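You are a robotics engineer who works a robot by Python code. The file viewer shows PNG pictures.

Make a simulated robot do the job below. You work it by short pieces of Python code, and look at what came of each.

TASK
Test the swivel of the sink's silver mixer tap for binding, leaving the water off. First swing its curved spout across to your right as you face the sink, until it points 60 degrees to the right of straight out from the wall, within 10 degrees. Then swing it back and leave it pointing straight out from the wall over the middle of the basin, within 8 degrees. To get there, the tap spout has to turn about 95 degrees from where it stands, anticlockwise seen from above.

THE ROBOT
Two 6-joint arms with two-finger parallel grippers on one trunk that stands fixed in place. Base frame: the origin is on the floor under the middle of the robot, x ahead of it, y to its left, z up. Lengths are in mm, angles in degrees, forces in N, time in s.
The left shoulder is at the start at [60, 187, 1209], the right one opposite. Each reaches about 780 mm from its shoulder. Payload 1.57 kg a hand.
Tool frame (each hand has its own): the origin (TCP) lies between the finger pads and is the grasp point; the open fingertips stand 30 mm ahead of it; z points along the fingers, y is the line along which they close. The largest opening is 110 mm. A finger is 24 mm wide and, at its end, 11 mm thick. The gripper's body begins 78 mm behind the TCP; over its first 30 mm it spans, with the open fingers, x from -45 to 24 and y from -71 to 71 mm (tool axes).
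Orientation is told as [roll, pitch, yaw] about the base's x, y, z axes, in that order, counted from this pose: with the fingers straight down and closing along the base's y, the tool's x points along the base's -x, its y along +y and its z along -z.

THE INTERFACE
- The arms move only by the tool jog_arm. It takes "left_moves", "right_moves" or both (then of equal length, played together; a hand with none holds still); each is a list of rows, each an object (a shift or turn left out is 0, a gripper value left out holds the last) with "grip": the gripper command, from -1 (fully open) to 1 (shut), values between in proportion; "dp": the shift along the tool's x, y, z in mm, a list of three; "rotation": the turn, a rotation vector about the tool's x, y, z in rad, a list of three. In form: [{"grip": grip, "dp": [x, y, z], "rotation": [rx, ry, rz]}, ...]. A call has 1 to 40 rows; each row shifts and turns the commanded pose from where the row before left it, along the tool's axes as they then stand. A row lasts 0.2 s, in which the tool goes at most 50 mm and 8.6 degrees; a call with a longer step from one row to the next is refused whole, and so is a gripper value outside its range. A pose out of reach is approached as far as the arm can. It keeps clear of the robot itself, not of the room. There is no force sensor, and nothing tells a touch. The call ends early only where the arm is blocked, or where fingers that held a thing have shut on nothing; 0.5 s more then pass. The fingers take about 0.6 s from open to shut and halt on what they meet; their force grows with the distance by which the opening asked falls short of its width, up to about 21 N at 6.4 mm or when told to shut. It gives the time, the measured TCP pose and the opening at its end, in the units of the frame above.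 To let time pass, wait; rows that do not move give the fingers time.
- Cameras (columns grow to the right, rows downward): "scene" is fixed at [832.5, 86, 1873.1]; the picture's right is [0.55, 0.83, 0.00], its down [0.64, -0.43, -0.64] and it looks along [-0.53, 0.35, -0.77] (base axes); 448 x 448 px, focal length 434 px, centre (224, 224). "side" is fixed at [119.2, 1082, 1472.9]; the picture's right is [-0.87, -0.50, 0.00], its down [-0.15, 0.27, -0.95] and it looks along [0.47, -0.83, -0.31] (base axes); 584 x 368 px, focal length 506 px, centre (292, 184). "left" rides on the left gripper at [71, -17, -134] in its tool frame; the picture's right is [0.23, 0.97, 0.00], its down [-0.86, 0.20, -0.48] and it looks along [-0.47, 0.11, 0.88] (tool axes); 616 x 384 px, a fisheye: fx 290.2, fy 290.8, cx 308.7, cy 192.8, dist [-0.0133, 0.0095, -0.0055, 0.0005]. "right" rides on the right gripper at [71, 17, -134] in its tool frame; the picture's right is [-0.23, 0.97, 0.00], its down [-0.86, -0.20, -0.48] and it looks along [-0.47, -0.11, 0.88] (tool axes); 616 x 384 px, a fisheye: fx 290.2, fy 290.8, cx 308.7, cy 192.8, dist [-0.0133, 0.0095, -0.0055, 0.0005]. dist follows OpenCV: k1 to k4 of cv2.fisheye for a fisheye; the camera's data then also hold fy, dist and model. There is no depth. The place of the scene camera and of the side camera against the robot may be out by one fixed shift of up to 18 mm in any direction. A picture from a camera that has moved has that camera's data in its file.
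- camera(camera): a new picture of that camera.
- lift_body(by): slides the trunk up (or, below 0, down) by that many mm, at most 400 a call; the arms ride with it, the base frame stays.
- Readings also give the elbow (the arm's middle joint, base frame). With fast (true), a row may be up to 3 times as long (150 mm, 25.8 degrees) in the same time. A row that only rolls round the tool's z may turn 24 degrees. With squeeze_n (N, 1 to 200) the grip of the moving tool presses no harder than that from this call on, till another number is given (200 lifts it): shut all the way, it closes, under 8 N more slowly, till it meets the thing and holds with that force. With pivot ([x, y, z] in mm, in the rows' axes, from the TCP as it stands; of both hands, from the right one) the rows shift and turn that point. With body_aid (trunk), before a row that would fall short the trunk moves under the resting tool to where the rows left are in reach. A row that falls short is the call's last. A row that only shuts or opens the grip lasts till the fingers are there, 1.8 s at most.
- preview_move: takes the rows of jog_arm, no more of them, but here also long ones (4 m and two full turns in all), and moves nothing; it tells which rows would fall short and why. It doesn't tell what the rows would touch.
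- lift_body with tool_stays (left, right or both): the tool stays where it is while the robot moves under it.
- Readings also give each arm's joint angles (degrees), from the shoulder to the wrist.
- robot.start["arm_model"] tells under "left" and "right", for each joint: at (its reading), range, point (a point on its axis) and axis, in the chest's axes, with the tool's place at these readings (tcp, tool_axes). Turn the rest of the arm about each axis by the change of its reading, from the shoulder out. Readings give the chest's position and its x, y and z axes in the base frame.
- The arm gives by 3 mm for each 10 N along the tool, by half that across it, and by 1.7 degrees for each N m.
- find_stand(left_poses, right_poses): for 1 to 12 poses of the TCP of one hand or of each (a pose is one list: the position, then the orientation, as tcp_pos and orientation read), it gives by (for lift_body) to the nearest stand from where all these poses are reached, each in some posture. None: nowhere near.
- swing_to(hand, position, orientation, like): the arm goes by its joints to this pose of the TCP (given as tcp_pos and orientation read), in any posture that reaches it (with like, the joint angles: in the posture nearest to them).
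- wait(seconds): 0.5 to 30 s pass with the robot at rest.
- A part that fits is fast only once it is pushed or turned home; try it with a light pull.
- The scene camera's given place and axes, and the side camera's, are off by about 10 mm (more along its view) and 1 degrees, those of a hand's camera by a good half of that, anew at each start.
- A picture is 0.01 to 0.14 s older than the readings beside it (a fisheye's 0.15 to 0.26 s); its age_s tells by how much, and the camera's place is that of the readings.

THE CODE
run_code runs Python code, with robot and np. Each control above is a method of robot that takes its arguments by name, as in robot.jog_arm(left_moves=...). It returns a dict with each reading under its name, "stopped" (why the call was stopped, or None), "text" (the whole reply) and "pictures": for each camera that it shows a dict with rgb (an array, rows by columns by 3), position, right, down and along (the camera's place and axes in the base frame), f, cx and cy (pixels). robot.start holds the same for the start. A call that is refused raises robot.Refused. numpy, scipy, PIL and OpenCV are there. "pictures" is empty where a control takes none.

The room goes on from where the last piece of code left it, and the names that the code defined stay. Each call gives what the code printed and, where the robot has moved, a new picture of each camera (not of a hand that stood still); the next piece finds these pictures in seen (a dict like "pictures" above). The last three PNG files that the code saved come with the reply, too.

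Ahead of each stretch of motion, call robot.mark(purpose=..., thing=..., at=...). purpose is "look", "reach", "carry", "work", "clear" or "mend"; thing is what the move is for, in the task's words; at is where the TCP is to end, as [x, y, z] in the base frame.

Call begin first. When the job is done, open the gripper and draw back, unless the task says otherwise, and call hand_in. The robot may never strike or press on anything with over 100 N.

Request:
begin()

```text
The code runs in /workdir/runs/start0.
time: 0.0
left_tcp_pos: [141.8, 433.5, 1291.5]
left_orientation: [-0.2, 0.0, 0.0]
left_finger_gap: 109.9
left_joint angles: [71.6, -5.2, 0.0, 93.9, 0.0, 91.3, -71.6]
left_elbow: [61.8, 196.7, 1494.9]
right_tcp_pos: [404.5, 31.8, 1305.6]
right_orientation: [0.0, 0.1, 0.0]
right_finger_gap: 110.0
right_joint angles: [-32.4, 33.3, 0.0, 36.0, 0.0, 110.7, 32.4]
right_elbow: [214.4, -86.7, 1431.7]
trunk travel left (down, up): [-737.0, 253.0]
chest position: [0.3, 0.7, 1208.7]
chest axes: [[1.0, 0.0, -0.0004], [0.0, 1.0, -0.0011], [0.0004, 0.0011, 1.0]]
at 0 s; pictures: scene, right, left, side
```

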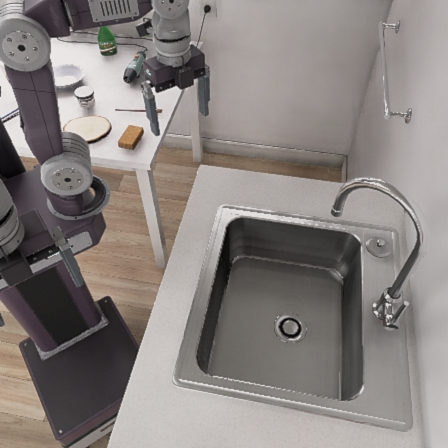

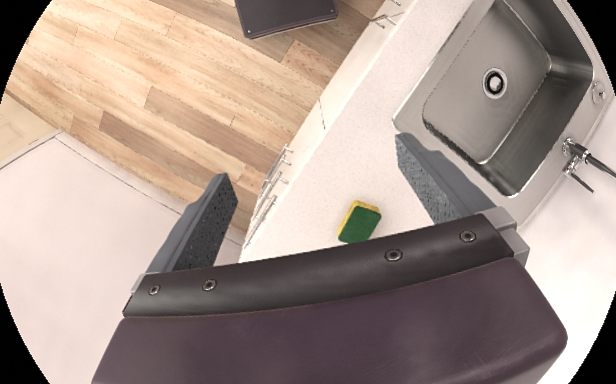

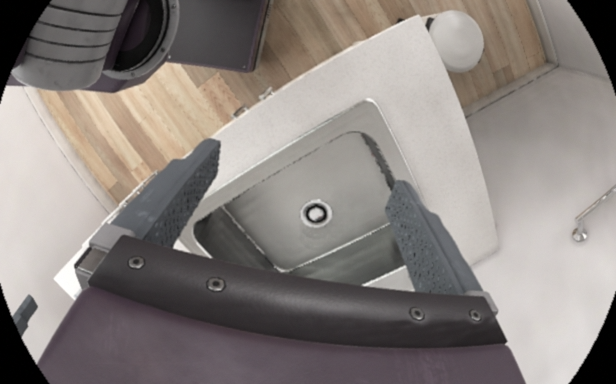

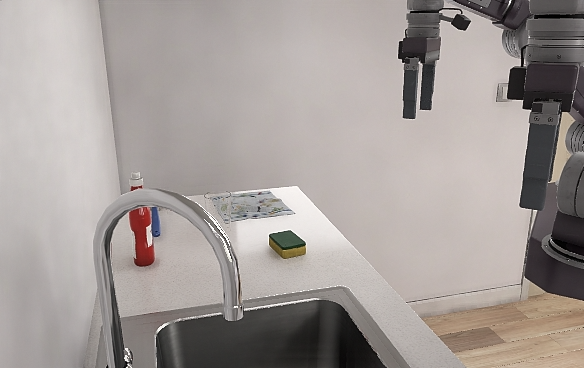

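```python
from PIL import Image
import cv2
S=robot.start
print(S.keys())
for k,p in S['pictures'].items():
    print(k,{a:(b if a!='rgb' else b.shape) for a,b in p.items()})
print(S['arm_model'])
def save(p,name,box=None,sc=2):
    im=Image.fromarray(np.asarray(p['rgb']).astype(np.uint8))
    if box: im=im.crop(box)
    im=im.resize((int(im.width*sc),int(im.height*sc)),Image.LANCZOS); im.save(name)
P0=S['pictures']
save(P0['scene'],'scene.png',sc=2.5)
save(P0['side'],'side.png',sc=2.5)
save(P0['right'],'right.png',sc=2.5)
```

```text
dict_keys(['stopped', 'text', 'time', 'left_tcp_pos', 'left_orientation', 'left_finger_gap', 'left_joint angles', 'left_elbow', 'right_tcp_pos', 'right_orientation', 'right_finger_gap', 'right_joint angles', 'right_elbow', 'trunk travel left (down, up)', 'chest position', 'chest axes', 'pictures', 'arm_model'])
scene {'position': array([ 832.5,   86. , 1873.1]), 'right': array([0.553 , 0.8332, 0.    ]), 'down': array([ 0.643 , -0.4268, -0.636 ]), 'along': array([-0.5299,  0.3517, -0.7717]), 'f': 433.6, 'cx': 224.0, 'cy': 224.0, 'age_s': 0.025, 'rgb': (448, 448, 3)}
right {'position': array([ 333.7,   49.1, 1439.8]), 'right': array([ 0.2268,  0.9739, -0.0019]), 'down': array([ 0.8559, -0.1984,  0.4775]), 'along': array([ 0.4646, -0.11  , -0.8787]), 'f': 290.2, 'cx': 308.7, 'cy': 192.8, 'fy': 290.8, 'dist': array([-0.0133,  0.0095, -0.0055,  0.0005]), 'model': 'fisheye', 'age_s': 0.182, 'rgb': (384, 616, 3)}
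left {'position': array([  70.1,  417.1, 1423.9]), 'right': array([-2.264e-01,  9.740e-01, -9.000e-04]), 'down': array([0.8554, 0.1993, 0.478 ]), 'along': array([ 0.4658,  0.1075, -0.8783]), 'f': 290.2, 'cx': 308.7, 'cy': 192.8, 'fy': 290.8, 'dist': array([-0.0133,  0.0095, -0.0055,  0.0005]), 'model': 'fisheye', 'age_s': 0.222, 'rgb': (384, 616, 3)}
side {'position': array([ 119.2, 1082. , 1472.9]), 'right': array([-0.8683, -0.496 ,  0.    ]), 'down': array([-0.1526,  0.2672, -0.9515]), 'along': array([ 0.4719, -0.8262, -0.3077]), 'f': 505.5, 'cx': 292.0, 'cy': 184.0, 'age_s': 0.05, 'rgb': (368, 584, 3)}
{'left': {'at': [71.62, -5.22, 0.0, 93.91, 0.0, 91.31, -71.61], 'range': [[-129.0, 129.0], [-18.0, 155.0], [0.0, 0.0], [2.0, 147.0], [-164.0, 164.0], [-55.0, 115.0], [-172.0, 172.0]], 'point': [[59.6, 186.1, -99.4], [59.6, 186.0, 0.6], [57.1, 178.5, 85.9], [61.7, 192.6, 288.1], [86.8, 268.1, 323.4], [140.7, 430.2, 327.5], [140.7, 430.3, 257.5]], 'axis': [[-0.0004, -0.0011, 1.0], [-0.949, 0.3154, 0.0], [0.0, 0.0, 0.0], [-0.949, 0.3154, 0.0], [-0.3153, -0.9487, -0.024], [-0.949, 0.3154, 0.0001], [-0.0003, -0.0012, 1.0]], 'slides': [False, False, False, False, False, False, False], 'tcp': [140.8, 430.5, 84.5], 'tool_axes': [[-1.0, 0.0, -0.0003], [0.0, 1.0, 0.0012], [0.0003, 0.0012, -1.0]]}, 'right': {'at': [-32.44, 33.31, 0.0, 36.03, -0.01, 110.66, 32.44], 'range': [[-129.0, 129.0], [-18.0, 155.0], [0.0, 0.0], [2.0, 147.0], [-164.0, 164.0], [-55.0, 115.0], [-172.0, 172.0]], 'point': [[59.6, -188.6, -99.9], [59.6, -188.7, 0.1], [99.3, -163.6, 71.8], [215.4, -89.9, 220.7], [269.0, -55.9, 280.4], [403.9, 29.8, 340.9], [403.9, 29.9, 270.9]], 'axis': [[0.0004, 0.0011, -1.0], [-0.5364, 0.8439, 0.0008], [0.0, 0.0, 0.0], [-0.5364, 0.8439, 0.0008], [0.7895, 0.5015, 0.3538], [-0.5364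, 0.844, 0.0007], [0.0004, 0.0011, -1.0]], 'slides': [False, False, False, False, False, False, False], 'tcp': [404.0, 30.1, 97.9], 'tool_axes': [[-1.0, 0.0, -0.0004], [0.0, 1.0, 0.0011], [0.0004, 0.0011, -1.0]]}}
at 0 s; pictures: scene.png, side.png, right.png
```

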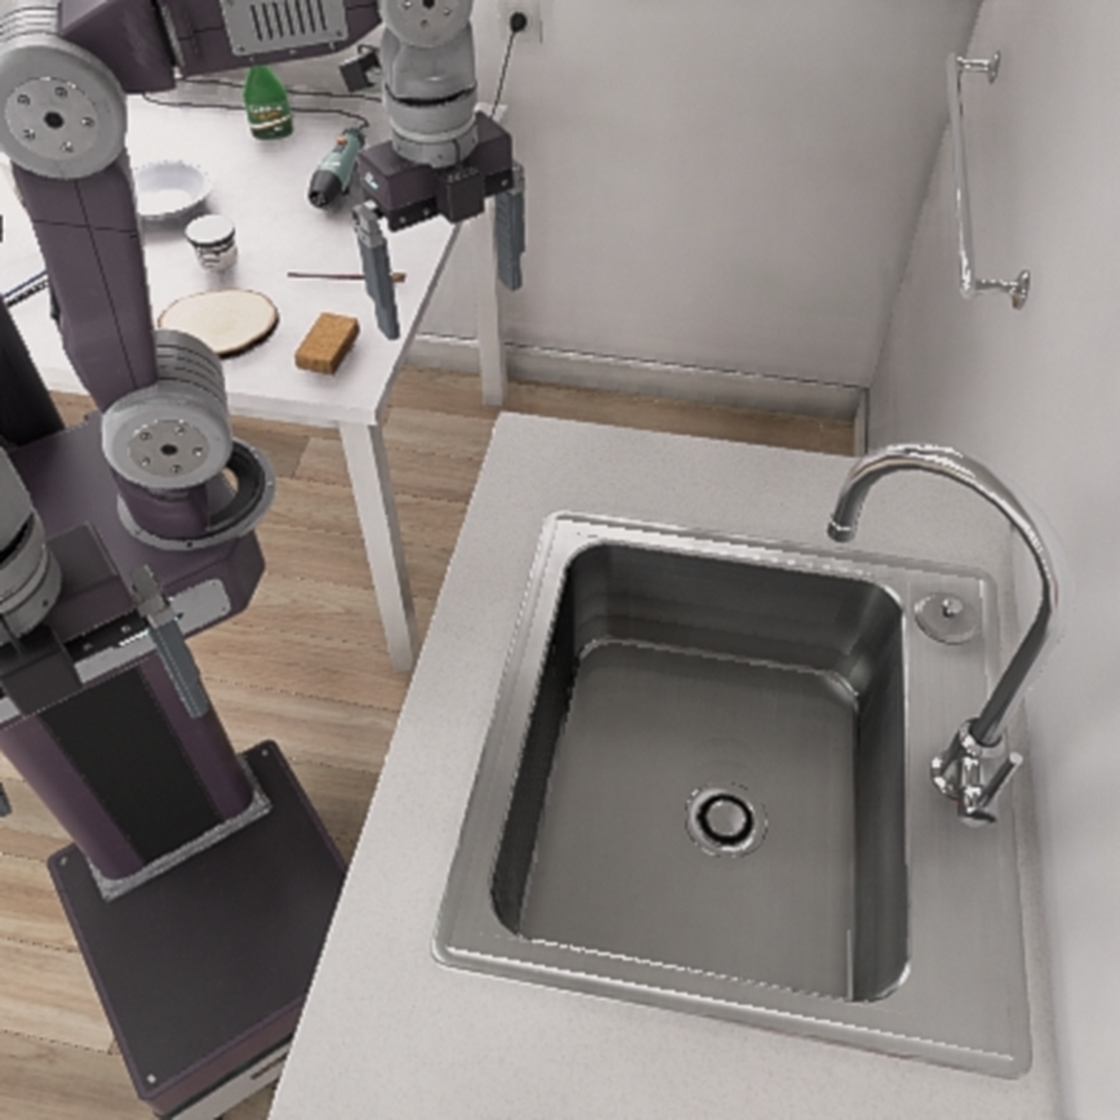

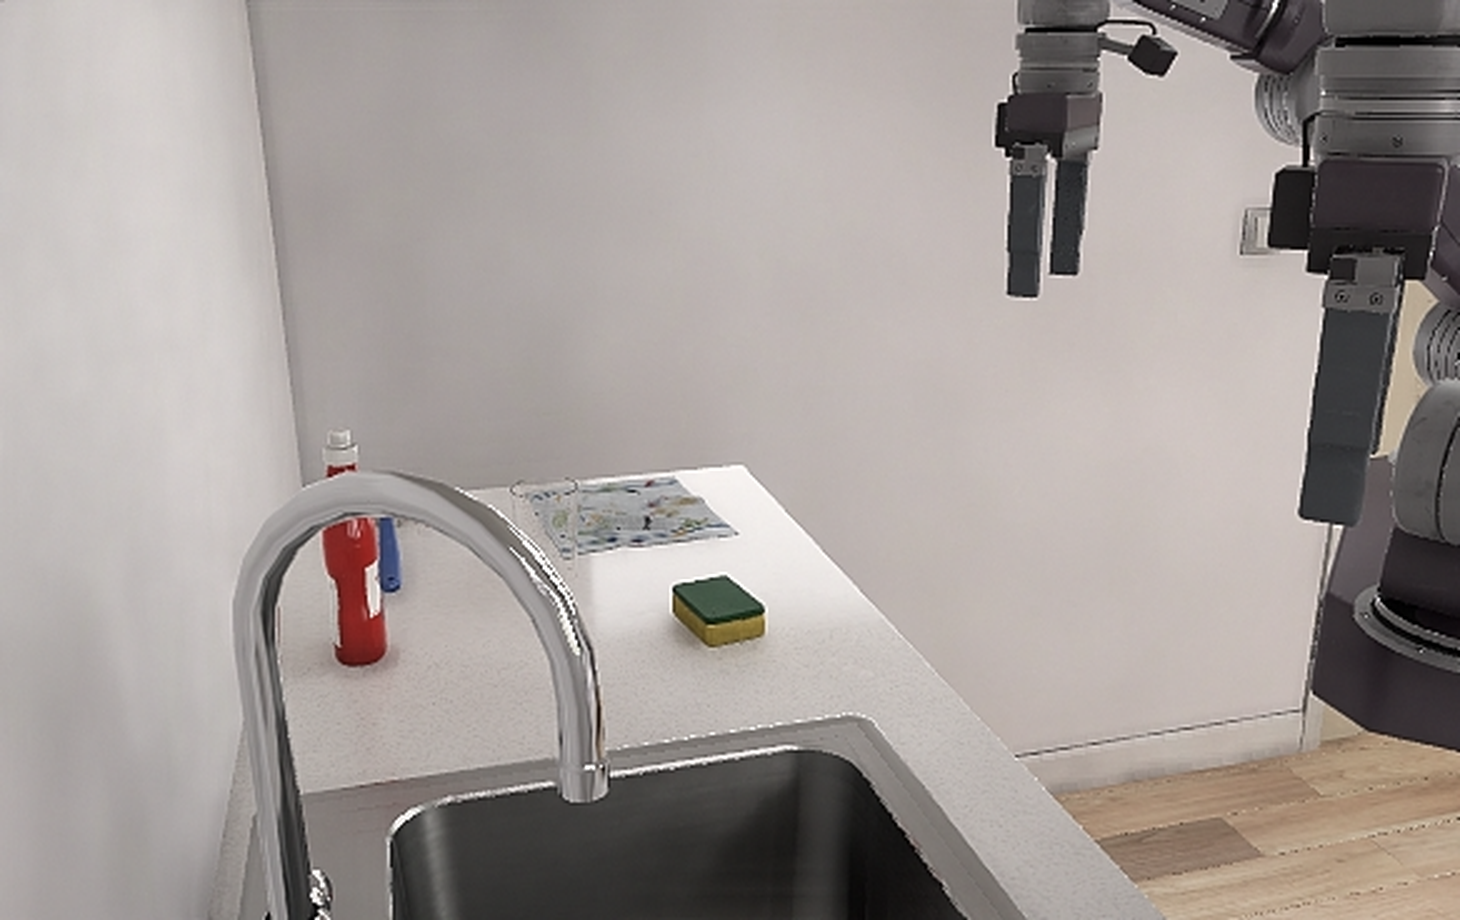

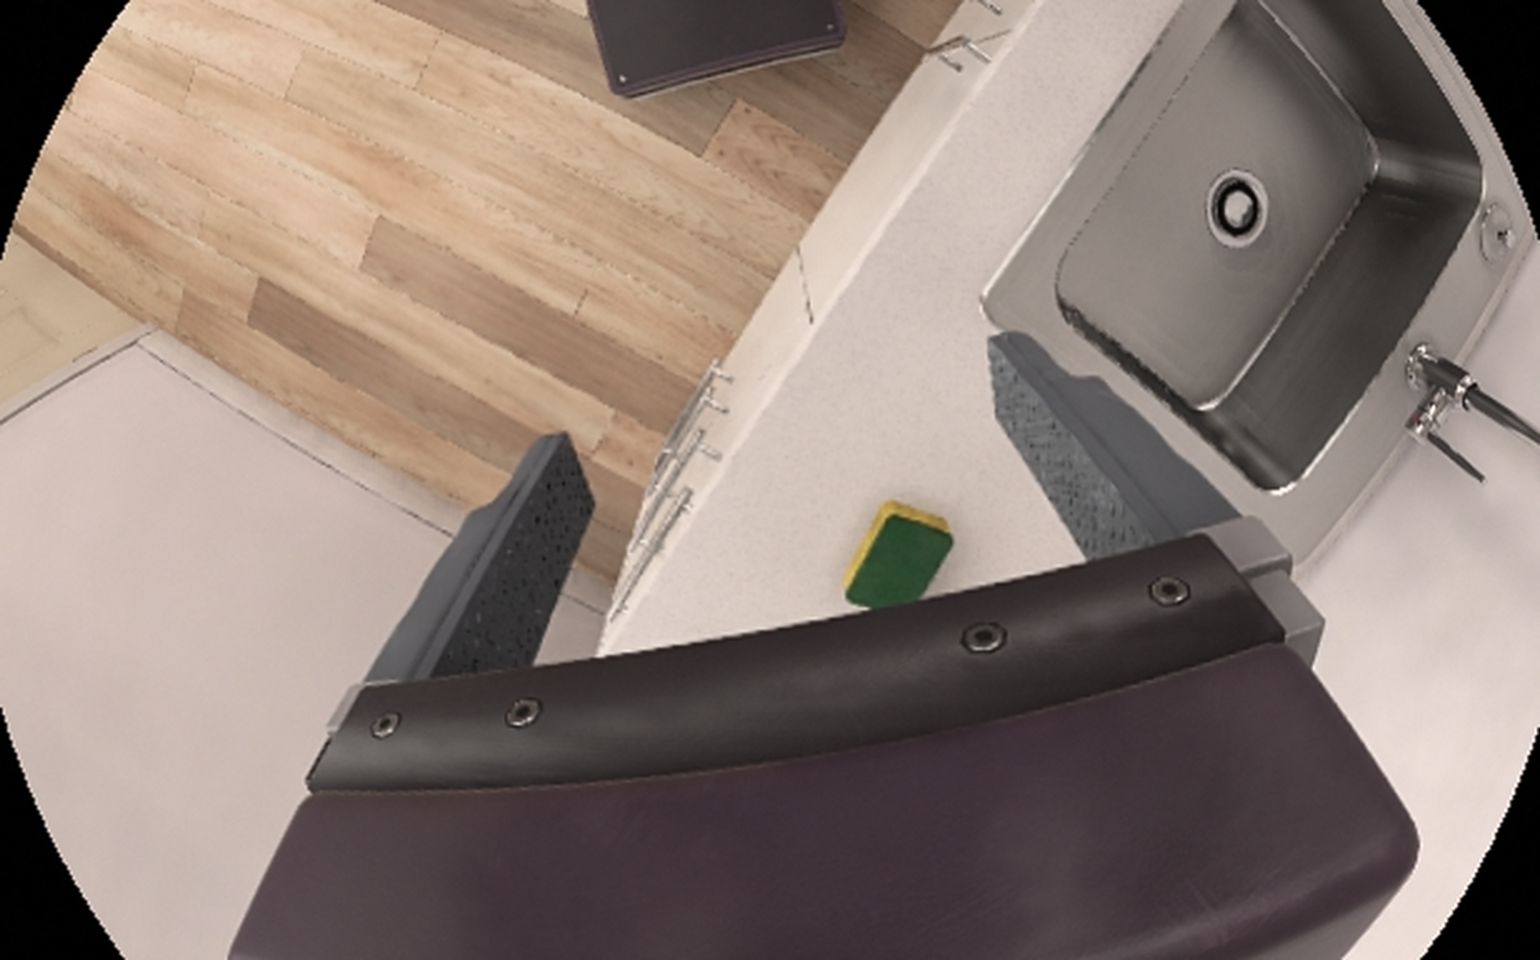

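```python
save(P0['left'],'left.png',sc=2.5)
save(P0['scene'],'scene_tap.png',box=(320,160,448,350),sc=7)
save(P0['right'],'right_tap.png',box=(530,60,616,220),sc=7)
```

```text
at 0 s; pictures: left.png, scene_tap.png, right_tap.png
```

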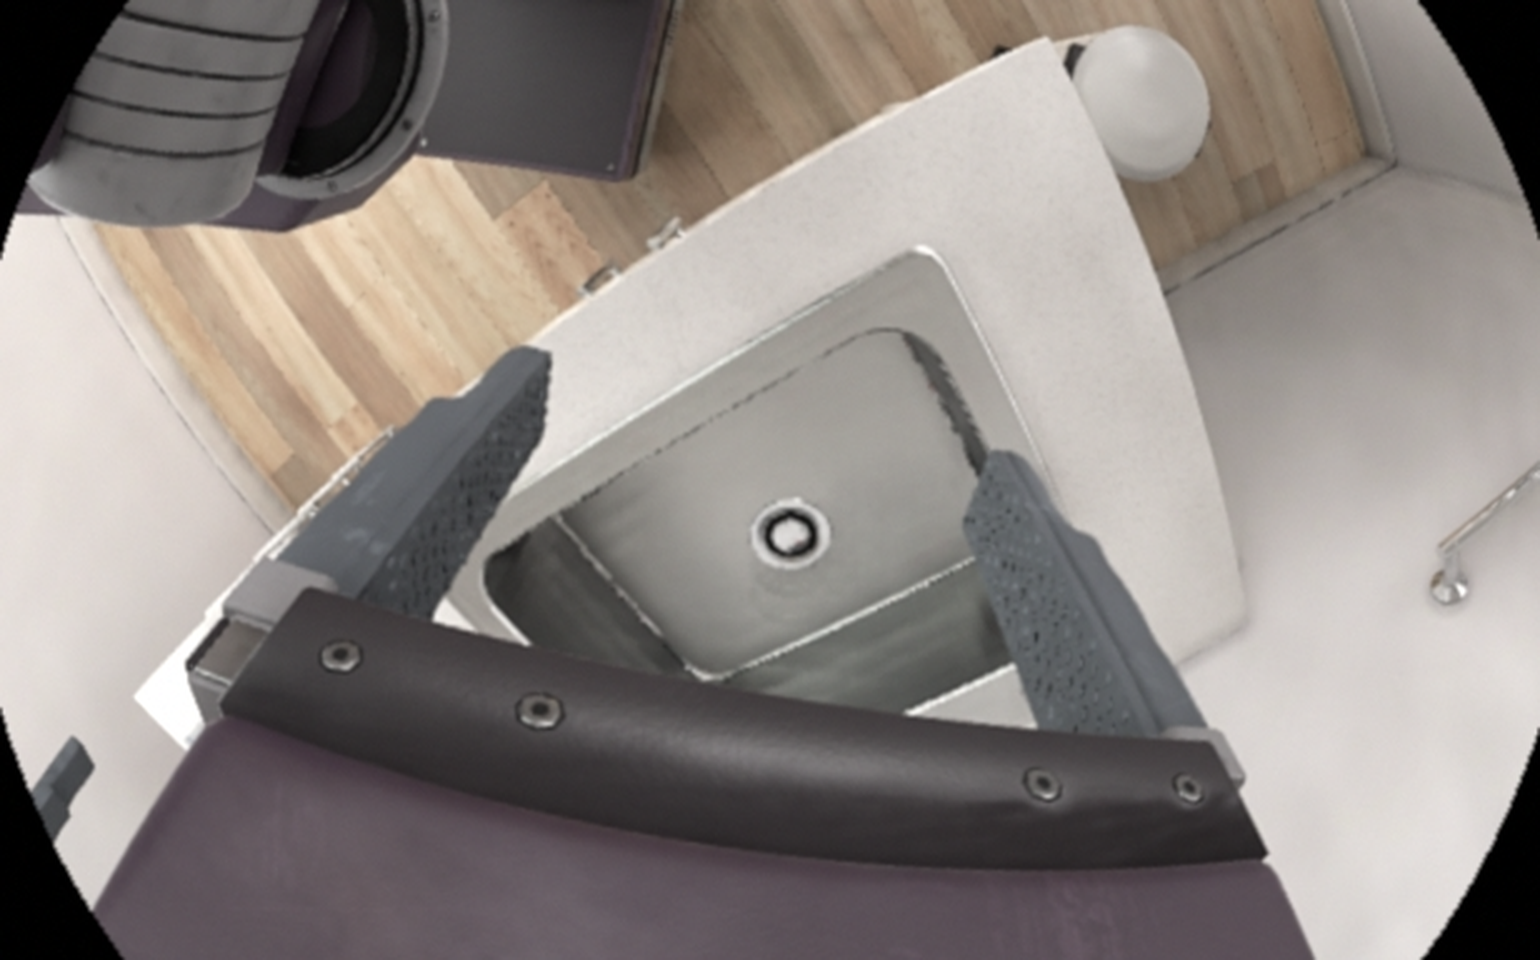

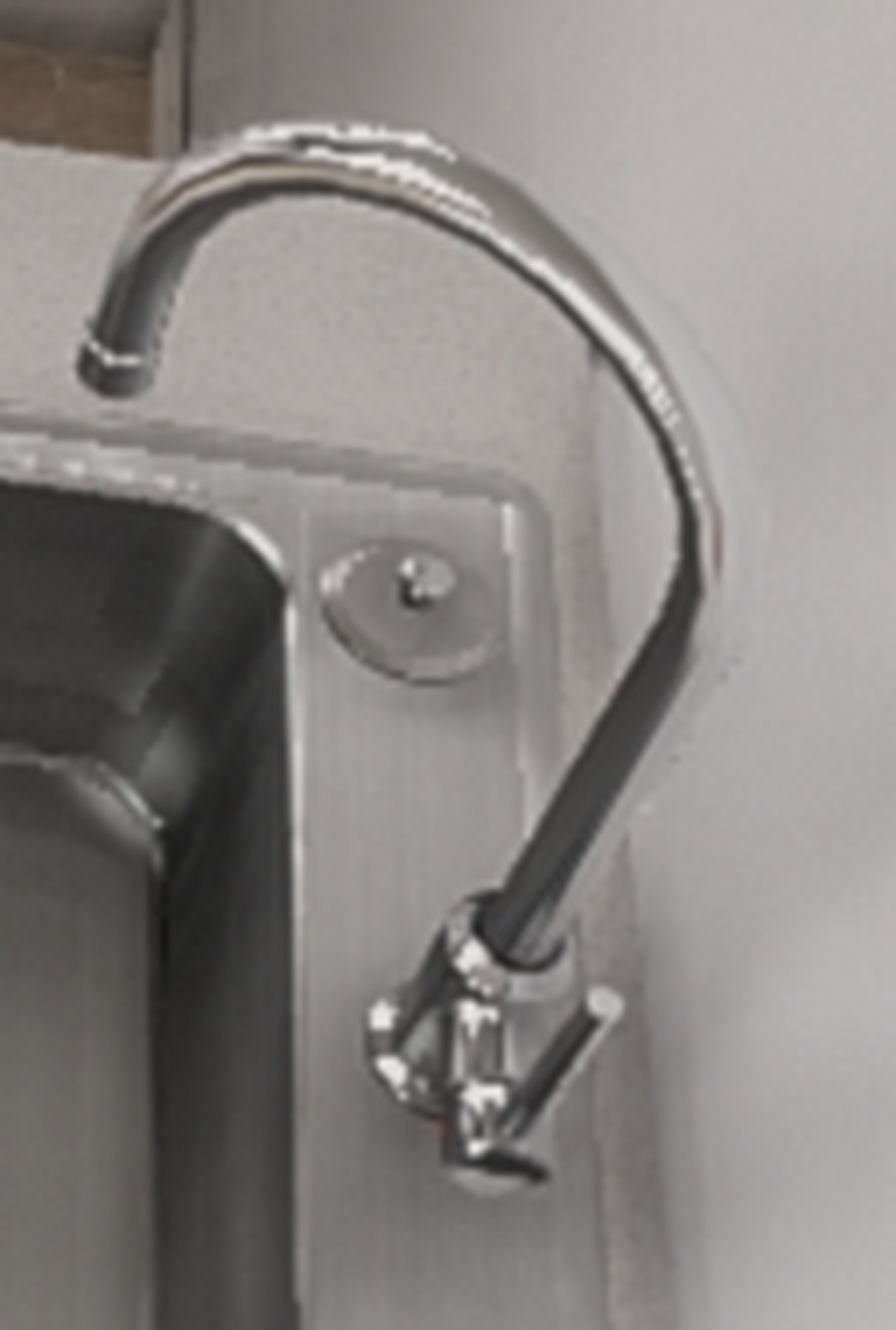

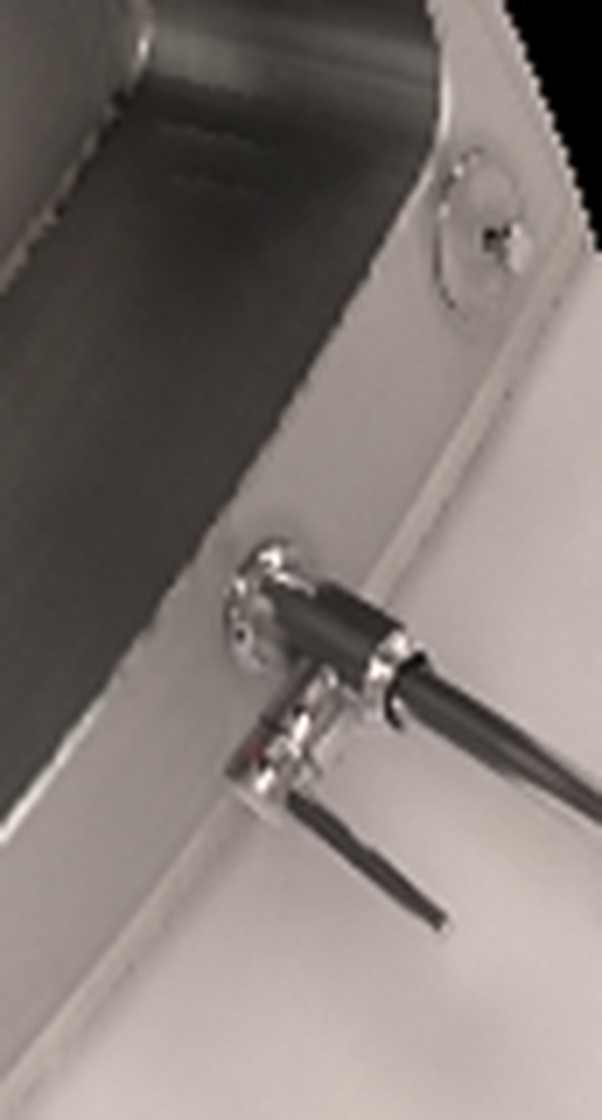

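```python
def ray(p,u,v):
    if p.get('model')=='fisheye':
        K=np.array([[p['f'],0,p['cx']],[0,p['fy'],p['cy']],[0,0,1]])
        xd=(u-p['cx'])/p['f']; yd=(v-p['cy'])/p['fy']; td=np.hypot(xd,yd); k=p['dist']; t=td
        for _ in range(20):
            t=td/(1+k[0]*t**2+k[1]*t**4+k[2]*t**6+k[3]*t**8)
        d=np.array([xd/td*np.sin(t),yd/td*np.sin(t),np.cos(t)])
    else:
        d=np.array([(u-p['cx'])/p['f'],(v-p['cy'])/p['f'],1.]); d/=np.linalg.norm(d)
    w=d[0]*np.array(p['right'])+d[1]*np.array(p['down'])+d[2]*np.array(p['along'])
    return np.array(p['position'],float),w/np.linalg.norm(w)
def proj(p,X):
    X=np.atleast_2d(X)-np.array(p['position'])
    x=X@np.array(p['right']);y=X@np.array(p['down']);z=X@np.array(p['along'])
    if p.get('model')=='fisheye':
        r=np.hypot(x,y);t=np.arctan2(r,z);k=p['dist'];td=t*(1+k[0]*t**2+k[1]*t**4+k[2]*t**6+k[3]*t**8)
        return np.stack([p['cx']+p['f']*td*x/r,p['cy']+p['fy']*td*y/r],-1)
    return np.stack([p['cx']+p['f']*x/z,p['cy']+p['f']*y/z],-1)
def tri(rs):
    A=np.zeros((3,3));b=np.zeros(3)
    for o,d in rs:
        M=np.eye(3)-np.outer(d,d);A+=M;b+=M@o
    X=np.linalg.solve(A,b)
    return X,[round(float(np.linalg.norm(np.cross(X-o,d))),1) for o,d in rs]
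def onz(p,u,v,z):
    o,d=ray(p,u,v);return o+d*(z-o[2])/d[2]
np.set_printoptions(precision=1,suppress=True)
obs={
'drain':{'scene':(726/2.5,819/2.5),'right':(1237/2.5,208/2.5),'left':(790/2.5,535/2.5)},
'base':{'scene':(320+430/7,160+1050/7),'right':(530+268/7,60+608/7)},
'collar':{'scene':(320+520/7,160+935/7),'right':(530+405/7,60+685/7)},
'lever':{'scene':(320+603/7,160+1003/7),'right':(530+442/7,60+922/7)},
'knob':{'scene':(320+428/7,160+575/7),'right':(530+517/7,60+247/7)},
'tip':{'scene':(320+115/7,160+372/7),'side':(585/2.5,795/2.5)},
'corner':{'scene':(499/2.5,412/2.5),'left':(1047/2.5,38/2.5)},
'sinkFL':{'scene':(553/2.5,514/2.5),'left':(928/2.5,246/2.5)},
'sinkFR':{'scene':(436/2.5,960/2.5),'right':(981/2.5,298/2.5),'side':(866/2.5,716/2.5)},
'sponge':{'right':(900/2.5,562/2.5),'side':(718/2.5,598/2.5)},
}
for k,o in obs.items():
    print(k,*tri([ray(P0[c],*uv) for c,uv in o.items()]))
for h in ['left','right']:
    t=np.array(S[h+'_tcp_pos'])
    for s in (-1,1):
        X=t+[0,s*60,-30]
        print(h,s,proj(P0['scene'],X)*2.5,proj(P0['side'],X)*2.5,proj(P0[h],X)*2.5)
```

```text
drain [483.8 533.5 753.9] [9.6, 9.5, 1.2]
base [625.1 678.6 923.6] [9.5, 9.5]
collar [627.9 690.3 993.1] [10.0, 10.0]
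lever [ 674.4  643.7 1065.3] [9.2, 9.2]
knob [487.3 818.4 938.7] [11.3, 11.3]
tip [ 440.1  655.  1132. ] [3.0, 3.0]
corner [-35.9 572.3 956.4] [0.3, 0.3]
sinkFL [127.4 541.4 936.9] [2.6, 2.6]
sinkFR [496.  176.3 922.1] [3.2, 6.3, 4.8]
sponge [701.4  75.9 946.6] [7.2, 7.2]
left -1 [[395.6 354.7]] [[1364.3  476. ]] [[534.7 380.7]]
left 1 [[513.1 307. ]] [[1342.3  551. ]] [[993.9 477.9]]
right -1 [[  4.7 817. ]] [[1074.1  286.8]] [[549.1 472.6]]
right 1 [[195.7 720.8]] [[1033.5  309.9]] [[1004.9  376. ]]
at 0 s; pictures: none, as the robot has not moved
```

```python
from PIL import ImageDraw
def zoom(p,box,sc,pts=None,grid=10):
    im=Image.fromarray(np.asarray(p['rgb']).astype(np.uint8)).crop(box)
    im=im.resize((int(im.width*sc),int(im.height*sc)),Image.BICUBIC)
    d=ImageDraw.Draw(im)
    if grid:
        for x in range((box[0]//grid+1)*grid,box[2],grid):
            d.line([((x-box[0])*sc,0),((x-box[0])*sc,6)],fill=(255,0,0)); d.text(((x-box[0])*sc-8,7),str(x),fill=(255,0,0))
        for y in range((box[1]//grid+1)*grid,box[3],grid):
            d.line([(0,(y-box[1])*sc),(6,(y-box[1])*sc)],fill=(255,0,0)); d.text((8,(y-box[1])*sc-5),str(y),fill=(255,0,0))
        for x in range((box[0]//grid+1)*grid,box[2],grid):
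            for y in range((box[1]//grid+1)*grid,box[3],grid):
                X,Y=(x-box[0])*sc,(y-box[1])*sc; d.ellipse([X-1,Y-1,X+1,Y+1],fill=(255,0,0))
    if pts is not None:
        for u,v in pts:
            X,Y=(u-box[0])*sc,(v-box[1])*sc; d.ellipse([X-2,Y-2,X+2,Y+2],fill=(0,255,0))
    return im
zoom(P0['scene'],(130,60,240,230),7).save('a.png')
zoom(P0['side'],(380,50,584,230),6).save('b.png')
zoom(P0['side'],(80,170,400,368),4.5).save('c.png')
```

```text
at 0 s; pictures: a.png, b.png, c.png
```

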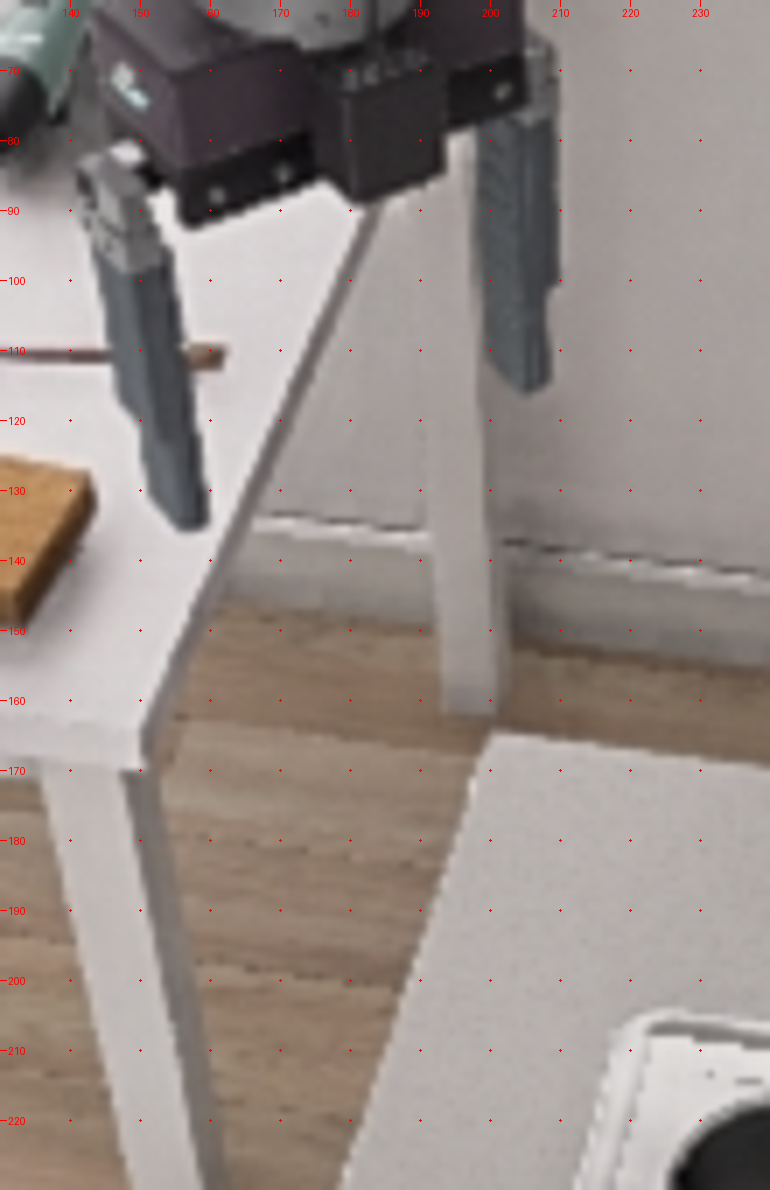

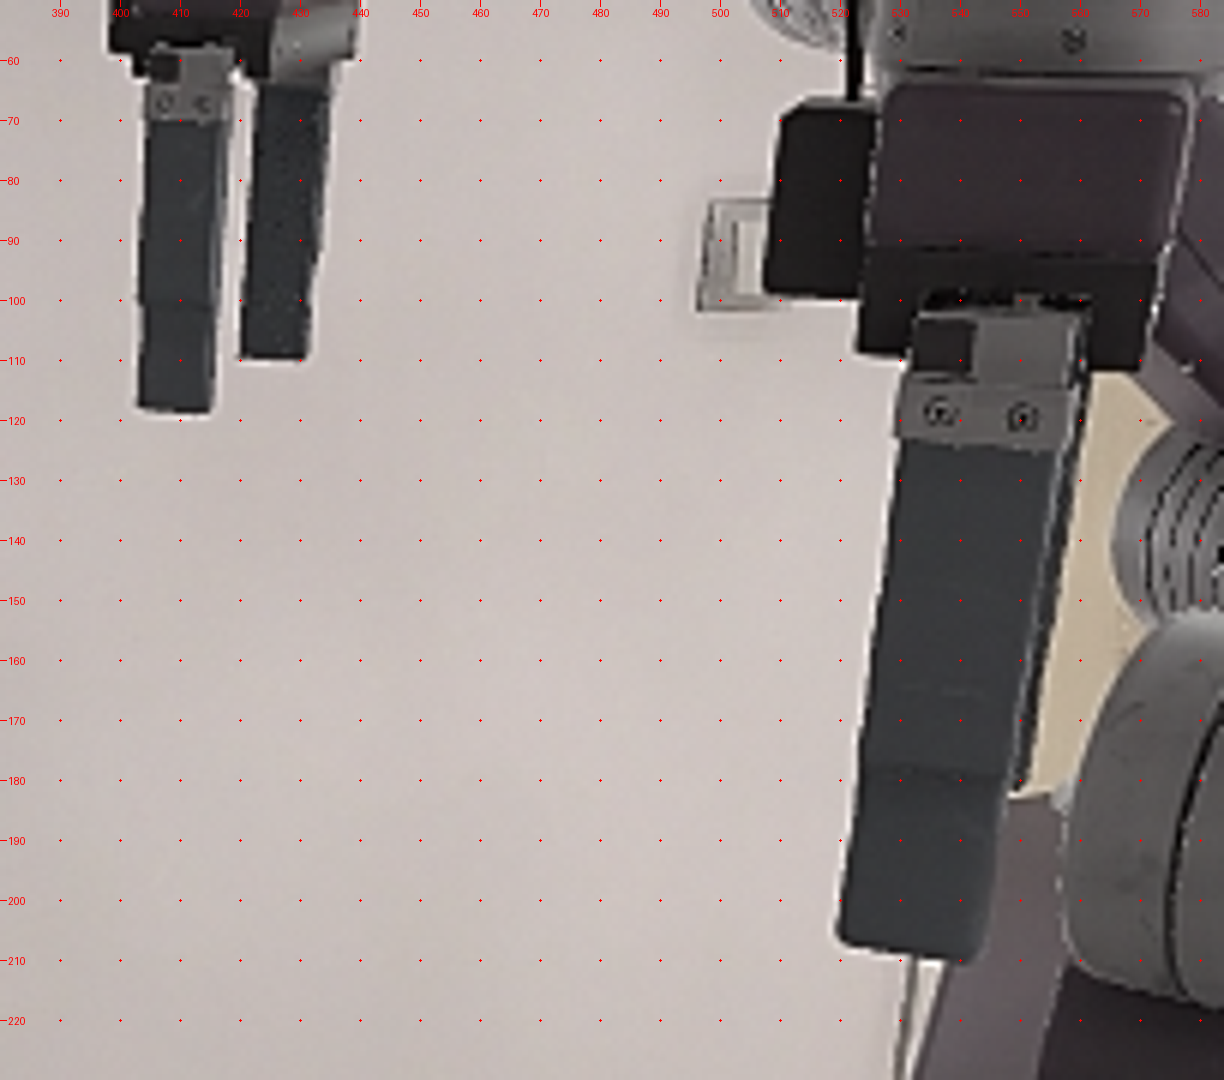

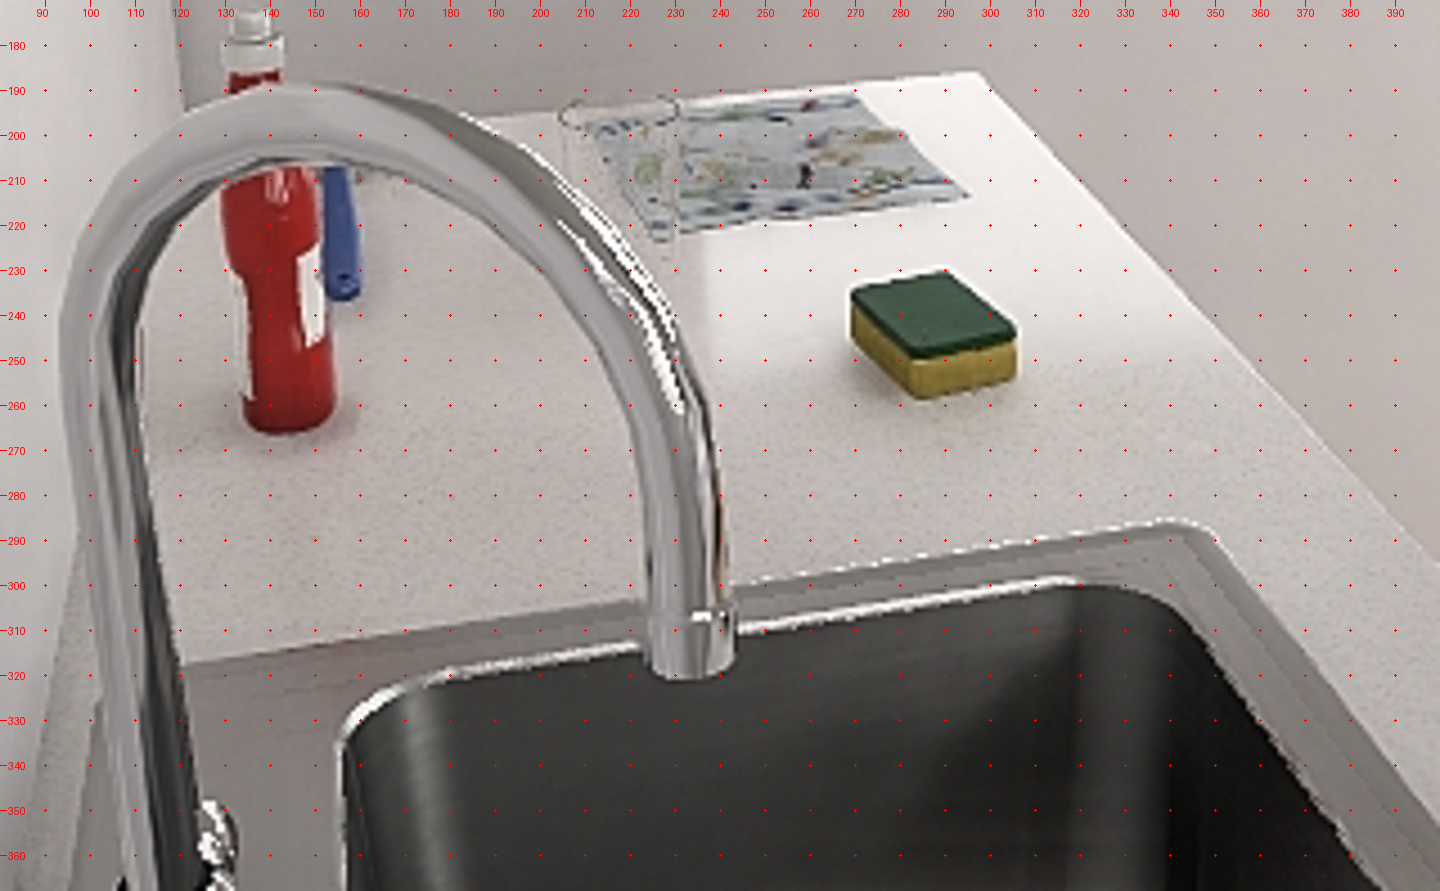

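```python
from scipy.optimize import least_squares
from scipy.spatial.transform import Rotation as Rot
def adj(p,c):
    # c: shift (camera axes) and rotation (camera axes, deg)
    A=np.stack([p['right'],p['down'],p['along']],1)
    A2=A@Rot.from_rotvec(np.radians(c[3:])).as_matrix()
    q=dict(p);q['position']=np.array(p['position'])+A@c[:3];q['right'],q['down'],q['along']=A2.T
    return q
R0=np.diag([-1.,1,-1])
def Rtool(o): return Rot.from_euler('xyz',o,degrees=True).as_matrix()@R0
def ori(R): return Rot.from_matrix(R@R0.T).as_euler('xyz',degrees=True)
def tp(r,h,x): return np.array(r[h+'_tcp_pos'])+Rtool(r[h+'_orientation'])@np.array(x,float)
G0=dict(ax=625,ay=685,phi=225,zc=930,uf=550,vl=-400,us1=450,w=270,ub0=40,wb=230,ud=210,zd=754,zk=995,z1=1180,R=95,zt=1132,th=190,lv=65,lz=1065,ku=0,kv=-190,kz=945,sx=701,sy=76,sz=950)
cams=['scene','side','left','right']
def frame(g):
    a=np.radians(g['phi']);U=np.array([np.cos(a),np.sin(a),0]);V=np.array([-np.sin(a),np.cos(a),0])
    return lambda u,v,z: np.array([g['ax'],g['ay'],0])+np.multiply.outer(u,U)+np.multiply.outer(v,V)+np.multiply.outer(z,[0,0,1.])
def spout(g,th,n=60):
    a=np.radians(th);D=np.array([np.cos(a),np.sin(a),0]);t=np.linspace(0,np.pi,n)
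    r=np.r_[0,g['R']*(1-np.cos(t)),2*g['R']];z=np.r_[g['zk']-30,g['z1']+g['R']*np.sin(t),g['zt']]
    return np.array([g['ax'],g['ay'],0])+r[:,None]*D+z[:,None]*np.array([0,0,1.])
def dpoly(uv,P):
    uv=np.array(uv,float);a=P[:-1];d=P[1:]-a;L=(d*d).sum(1)+1e-12;t=np.clip(((uv-a)*d).sum(1)/L,0,1);e=uv-(a+t[:,None]*d);n=np.hypot(*e.T);i=n.argmin()
    return n[i]*np.sign(d[i,0]*e[i,1]-d[i,1]*e[i,0])
s25=lambda L:[(x/2.5,y/2.5) for x,y in L]
sc7=lambda L:[(320+x/7,160+y/7) for x,y in L]
sd=lambda L:[(80+x/4.5,170+y/4.5) for x,y in L]
r7=lambda L:[(530+x/7,60+y/7) for x,y in L]
def curves(g):
    F=frame(g);n=40;o=np.ones(n);L=lambda a,b:np.linspace(a,b,n)
    return dict(front=F(g['uf']*o,L(-500,1500),g['zc']*o),lend=F(L(-100,600),g['vl']*o,g['zc']*o),
      sfront=F(g['us1']*o,L(-300,300),(g['zc']+1)*o),sleft=F(L(-80,480),-g['w']*o,(g['zc']+1)*o),sright=F(L(-80,480),g['w']*o,(g['zc']+1)*o),
      bback=F(g['ub0']*o,L(-260,260),(g['zc']+1)*o),bleft=F(L(0,450),-g['wb']*o,(g['zc']+1)*o),bright=F(L(0,450),g['wb']*o,(g['zc']+1)*o),spout=spout(g,g['th']))
def points(g):
    F=frame(g)
    return dict(drain=F(g['ud'],0,g['zd']),base=F(0,0,g['zc']+6),collar=F(0,0,g['zk']),lever=F(0,g['lv'],g['lz']),knob=F(g['ku'],g['kv'],g['kz']),tip=spout(g,g['th'])[-1],corner=F(g['uf'],g['vl'],g['zc']),sponge=np.array([g['sx'],g['sy'],g['sz']]),
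      Lm=tp(S,'left',[0,-60,30]),Lp=tp(S,'left',[0,60,30]),Rm=tp(S,'right',[0,-60,30]),Rp=tp(S,'right',[0,60,30]))
pobs={k:dict(v) for k,v in obs.items() if not k.startswith('sink')}
pobs['tip']={'scene':sc7([(115,368)])[0],'side':sd([(691.5,657)])[0]}
pobs['corner']['scene']=(199.7,164.5)
pobs['Lm']={'scene':(155.5,132.5)};pobs['Lp']={'scene':(204,113),'side':(531,207.5)}
pobs['Rm']={'side':(425.5,109.3)};pobs['Rp']={'side':(409,118),'scene':(79,282.5)}
cobs=[('front','scene',s25([(499,412),(272,1115)])+[(178.5,230)]),('front','side',s25([(745,465),(1145,918)])),
('front','left',s25([(1047,38),(800,160),(560,322)])),('front','right',s25([(1035,10),(815,325),(610,650)])),
('lend','scene',s25([(499,412),(850,457)])),('lend','left',s25([(1047,38),(1165,292),(1243,590)])),
('sfront','scene',s25([(543,528),(433,940)])),('sfront','left',s25([(910,250),(560,462)])),('sfront','right',s25([(985,290),(1185,5)])),
('sleft','scene',s25([(570,510),(980,566)])),('sleft','left',s25([(945,262),(1050,478)])),
('sright','scene',s25([(450,968),(1005,1078)])),('sright','side',sd([(1160,520),(190,663)])),
('bback','scene',sc7([(290,640),(300,1280)])),('bback','right',r7([(425,180),(5,828)])),('bback','left',s25([(905,712),(1012,664)])),
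('bleft','scene',s25([(620,543),(860,577)])),('bright','side',sd([(1040,582),(480,672)])),
('spout','side',sd([(161,860),(135.5,660),(106,450),(98,340),(315,123),(685.5,550),(165,185),(520,200),(645,370)])),
('spout','scene',sc7([(545,900),(662,700),(722,540),(320,157),(140,290),(520,228)])),
('spout','right',r7([(500,742),(590,795)]))]
keys=list(G0)
sig={'scene':[12,12,16,.8,.8,.8],'side':[12,12,16,.8,.8,.8],'left':[4,4,6,.5,.5,.5],'right':[4,4,6,.5,.5,.5]}
def unpack(x):
    return dict(zip(keys,x)),{c:x[len(keys)+6*i:len(keys)+6*i+6] for i,c in enumerate(cams)}
extra=[]
def res(x):
    g,C=unpack(x);Q={c:adj(P0[c],C[c]) for c in cams};r=[]
    pt=points(g);cv=curves(g)
    for k,o in pobs.items():
        for c,uv in o.items(): r+=list(proj(Q[c],pt[k])[0]-uv)
    for k,c,L in cobs:
        P=proj(Q[c],cv[k]); r+=[dpoly(uv,P) for uv in L]
    for f in extra: r+=list(f(g,C))
    for c in cams: r+=list(C[c]/sig[c])
    return np.array(r)
x0=np.r_[[G0[k] for k in keys],np.zeros(24)].astype(float)
sol=least_squares(res,x0,loss='soft_l1',f_scale=1.5)
g,C=unpack(sol.x);cov=np.linalg.inv(sol.jac.T@sol.jac)
for i,k in enumerate(keys): print(k,round(g[k],1),'+-',round(np.sqrt(cov[i,i]),1))
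print(C);print(sol.fun);print(points(g))
def overlay(p,c,name,th=None,sc=2.5,box=None,more=None):
    q=adj(p,C[c]);cv=curves(g)
    if th is not None: cv['spout']=spout(g,th)
    H,W=p['rgb'].shape[:2];box=box or (0,0,W,H)
    im=zoom(p,box,sc,grid=0);d=ImageDraw.Draw(im)
    for k,P in cv.items():
        ok=((P-q['position'])@q['along'])>20
        uv=(proj(q,P[ok])-box[:2])*sc
        if len(uv)>1: d.line([tuple(a) for a in uv],fill=(0,255,0) if k!='spout' else (255,0,0))
    if more is not None:
        for a in (proj(q,np.array(more))-box[:2])*sc: d.ellipse([a[0]-3,a[1]-3,a[0]+3,a[1]+3],fill=(0,255,255))
    im.save(name)
overlay(P0['scene'],'scene','a.png');overlay(P0['side'],'side','b.png');overlay(P0['right'],'right','c.png')
```

```text
ax 635.4 +- 3.1
ay 679.4 +- 3.1
phi 224.9 +- 0.2
zc 903.4 +- 3.8
uf 550.8 +- 3.7
vl -420.8 +- 3.2
us1 458.2 +- 3.2
w 270.1 +- 1.9
ub0 48.3 +- 2.1
wb 231.7 +- 2.9
ud 203.7 +- 3.0
zd 731.3 +- 6.5
zk 989.4 +- 4.4
z1 1160.6 +- 2.3
R 95.9 +- 0.9
zt 1112.9 +- 2.4
th 189.4 +- 0.6
lv 65.4 +- 2.2
lz 1061.5 +- 4.1
ku 4.1 +- 4.0
kv -190.8 +- 4.7
kz 930.6 +- 6.7
sx 701.2 +- 4.2
sy 69.9 +- 4.0
sz 934.0 +- 4.7
{'scene': array([-10.5,   3.9,  12. ,  -0.9,   0.6,   0.6]), 'side': array([ 1.1, 12.4, -4.3, -0. ,  0.3,  0.1]), 'left': array([ 1.1, -1.2,  2.2,  0.4, -0.1,  0. ]), 'right': array([-2.3,  1.2, -1.2,  0.2, -0.3,  0.4])}
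[ 0.   0.   0.3 -0.2  0.2 -0.2  1.8  0.1  0.4 -0.9 -0.9  0.1  0.6 -0.1
 -0.3  0.4  0.6 -0.1 -0.   0.1  0.2 -0.1 -0.  -0.2 -0.4  0.1  0.2 -0.5
  0.  -0.8  0.1  0.3  0.3  0.2  0.7  0.1 -0.4  0.  -0.4  0.9 -0.1 -0.4
  0.2 -0.4 -1.  -0.5  0.   0.4  0.2  1.  -3.3 -0.6  2.  -0.   0.   1.1
 -1.1 -0.8 -0.1 -0.4  1.5  0.6  0.   1.1  0.1 -0.2 -0.1 -0.7  0.1  1.1
 -0.3 -0.3  0.5 -0.3 -0.8  0.3  0.4  0.  -0.6 -0.3  0.4 -0.2  0.   0.4
 -0.6  1.1  0.2  0.2 -0.4 -0.1 -0.4 -0.1  0.5 -0.4  1.2  1.2  0.4 -0.2
  0.3 -0.1 -0.1 -0.9 -1.9 -0.9  0.3  0.7 -1.1  0.8  0.8  0.1  1.  -0.3
 -0.   0.4  0.1  0.3 -0.3  0.4  0.7 -0.2  0.1 -0.6  0.3 -0.2  0.4 -0.6
  0.7]
{'drain': array([491. , 535.7, 731.3]), 'base': array([635.4, 679.4, 909.4]), 'collar': array([635.4, 679.4, 989.4]), 'lever': array([ 681.5,  633.1, 1061.5]), 'knob': array([497.9, 811.8, 930.6]), 'tip': array([ 446.1,  648. , 1112.9]), 'corner': array([-51.9, 589.1, 903.4]), 'sponge': array([701.2,  69.9, 934. ]), 'Lm': array([ 141.8,  373.4, 1261.7]), 'Lp': array([ 141.8,  493.4, 1261.3]), 'Rm': array([ 404.4,  -28.2, 1275.6]), 'Rp': array([ 404.4,   91.8, 1275.6])}
at 0 s; pictures: a.png, b.png, c.png
```

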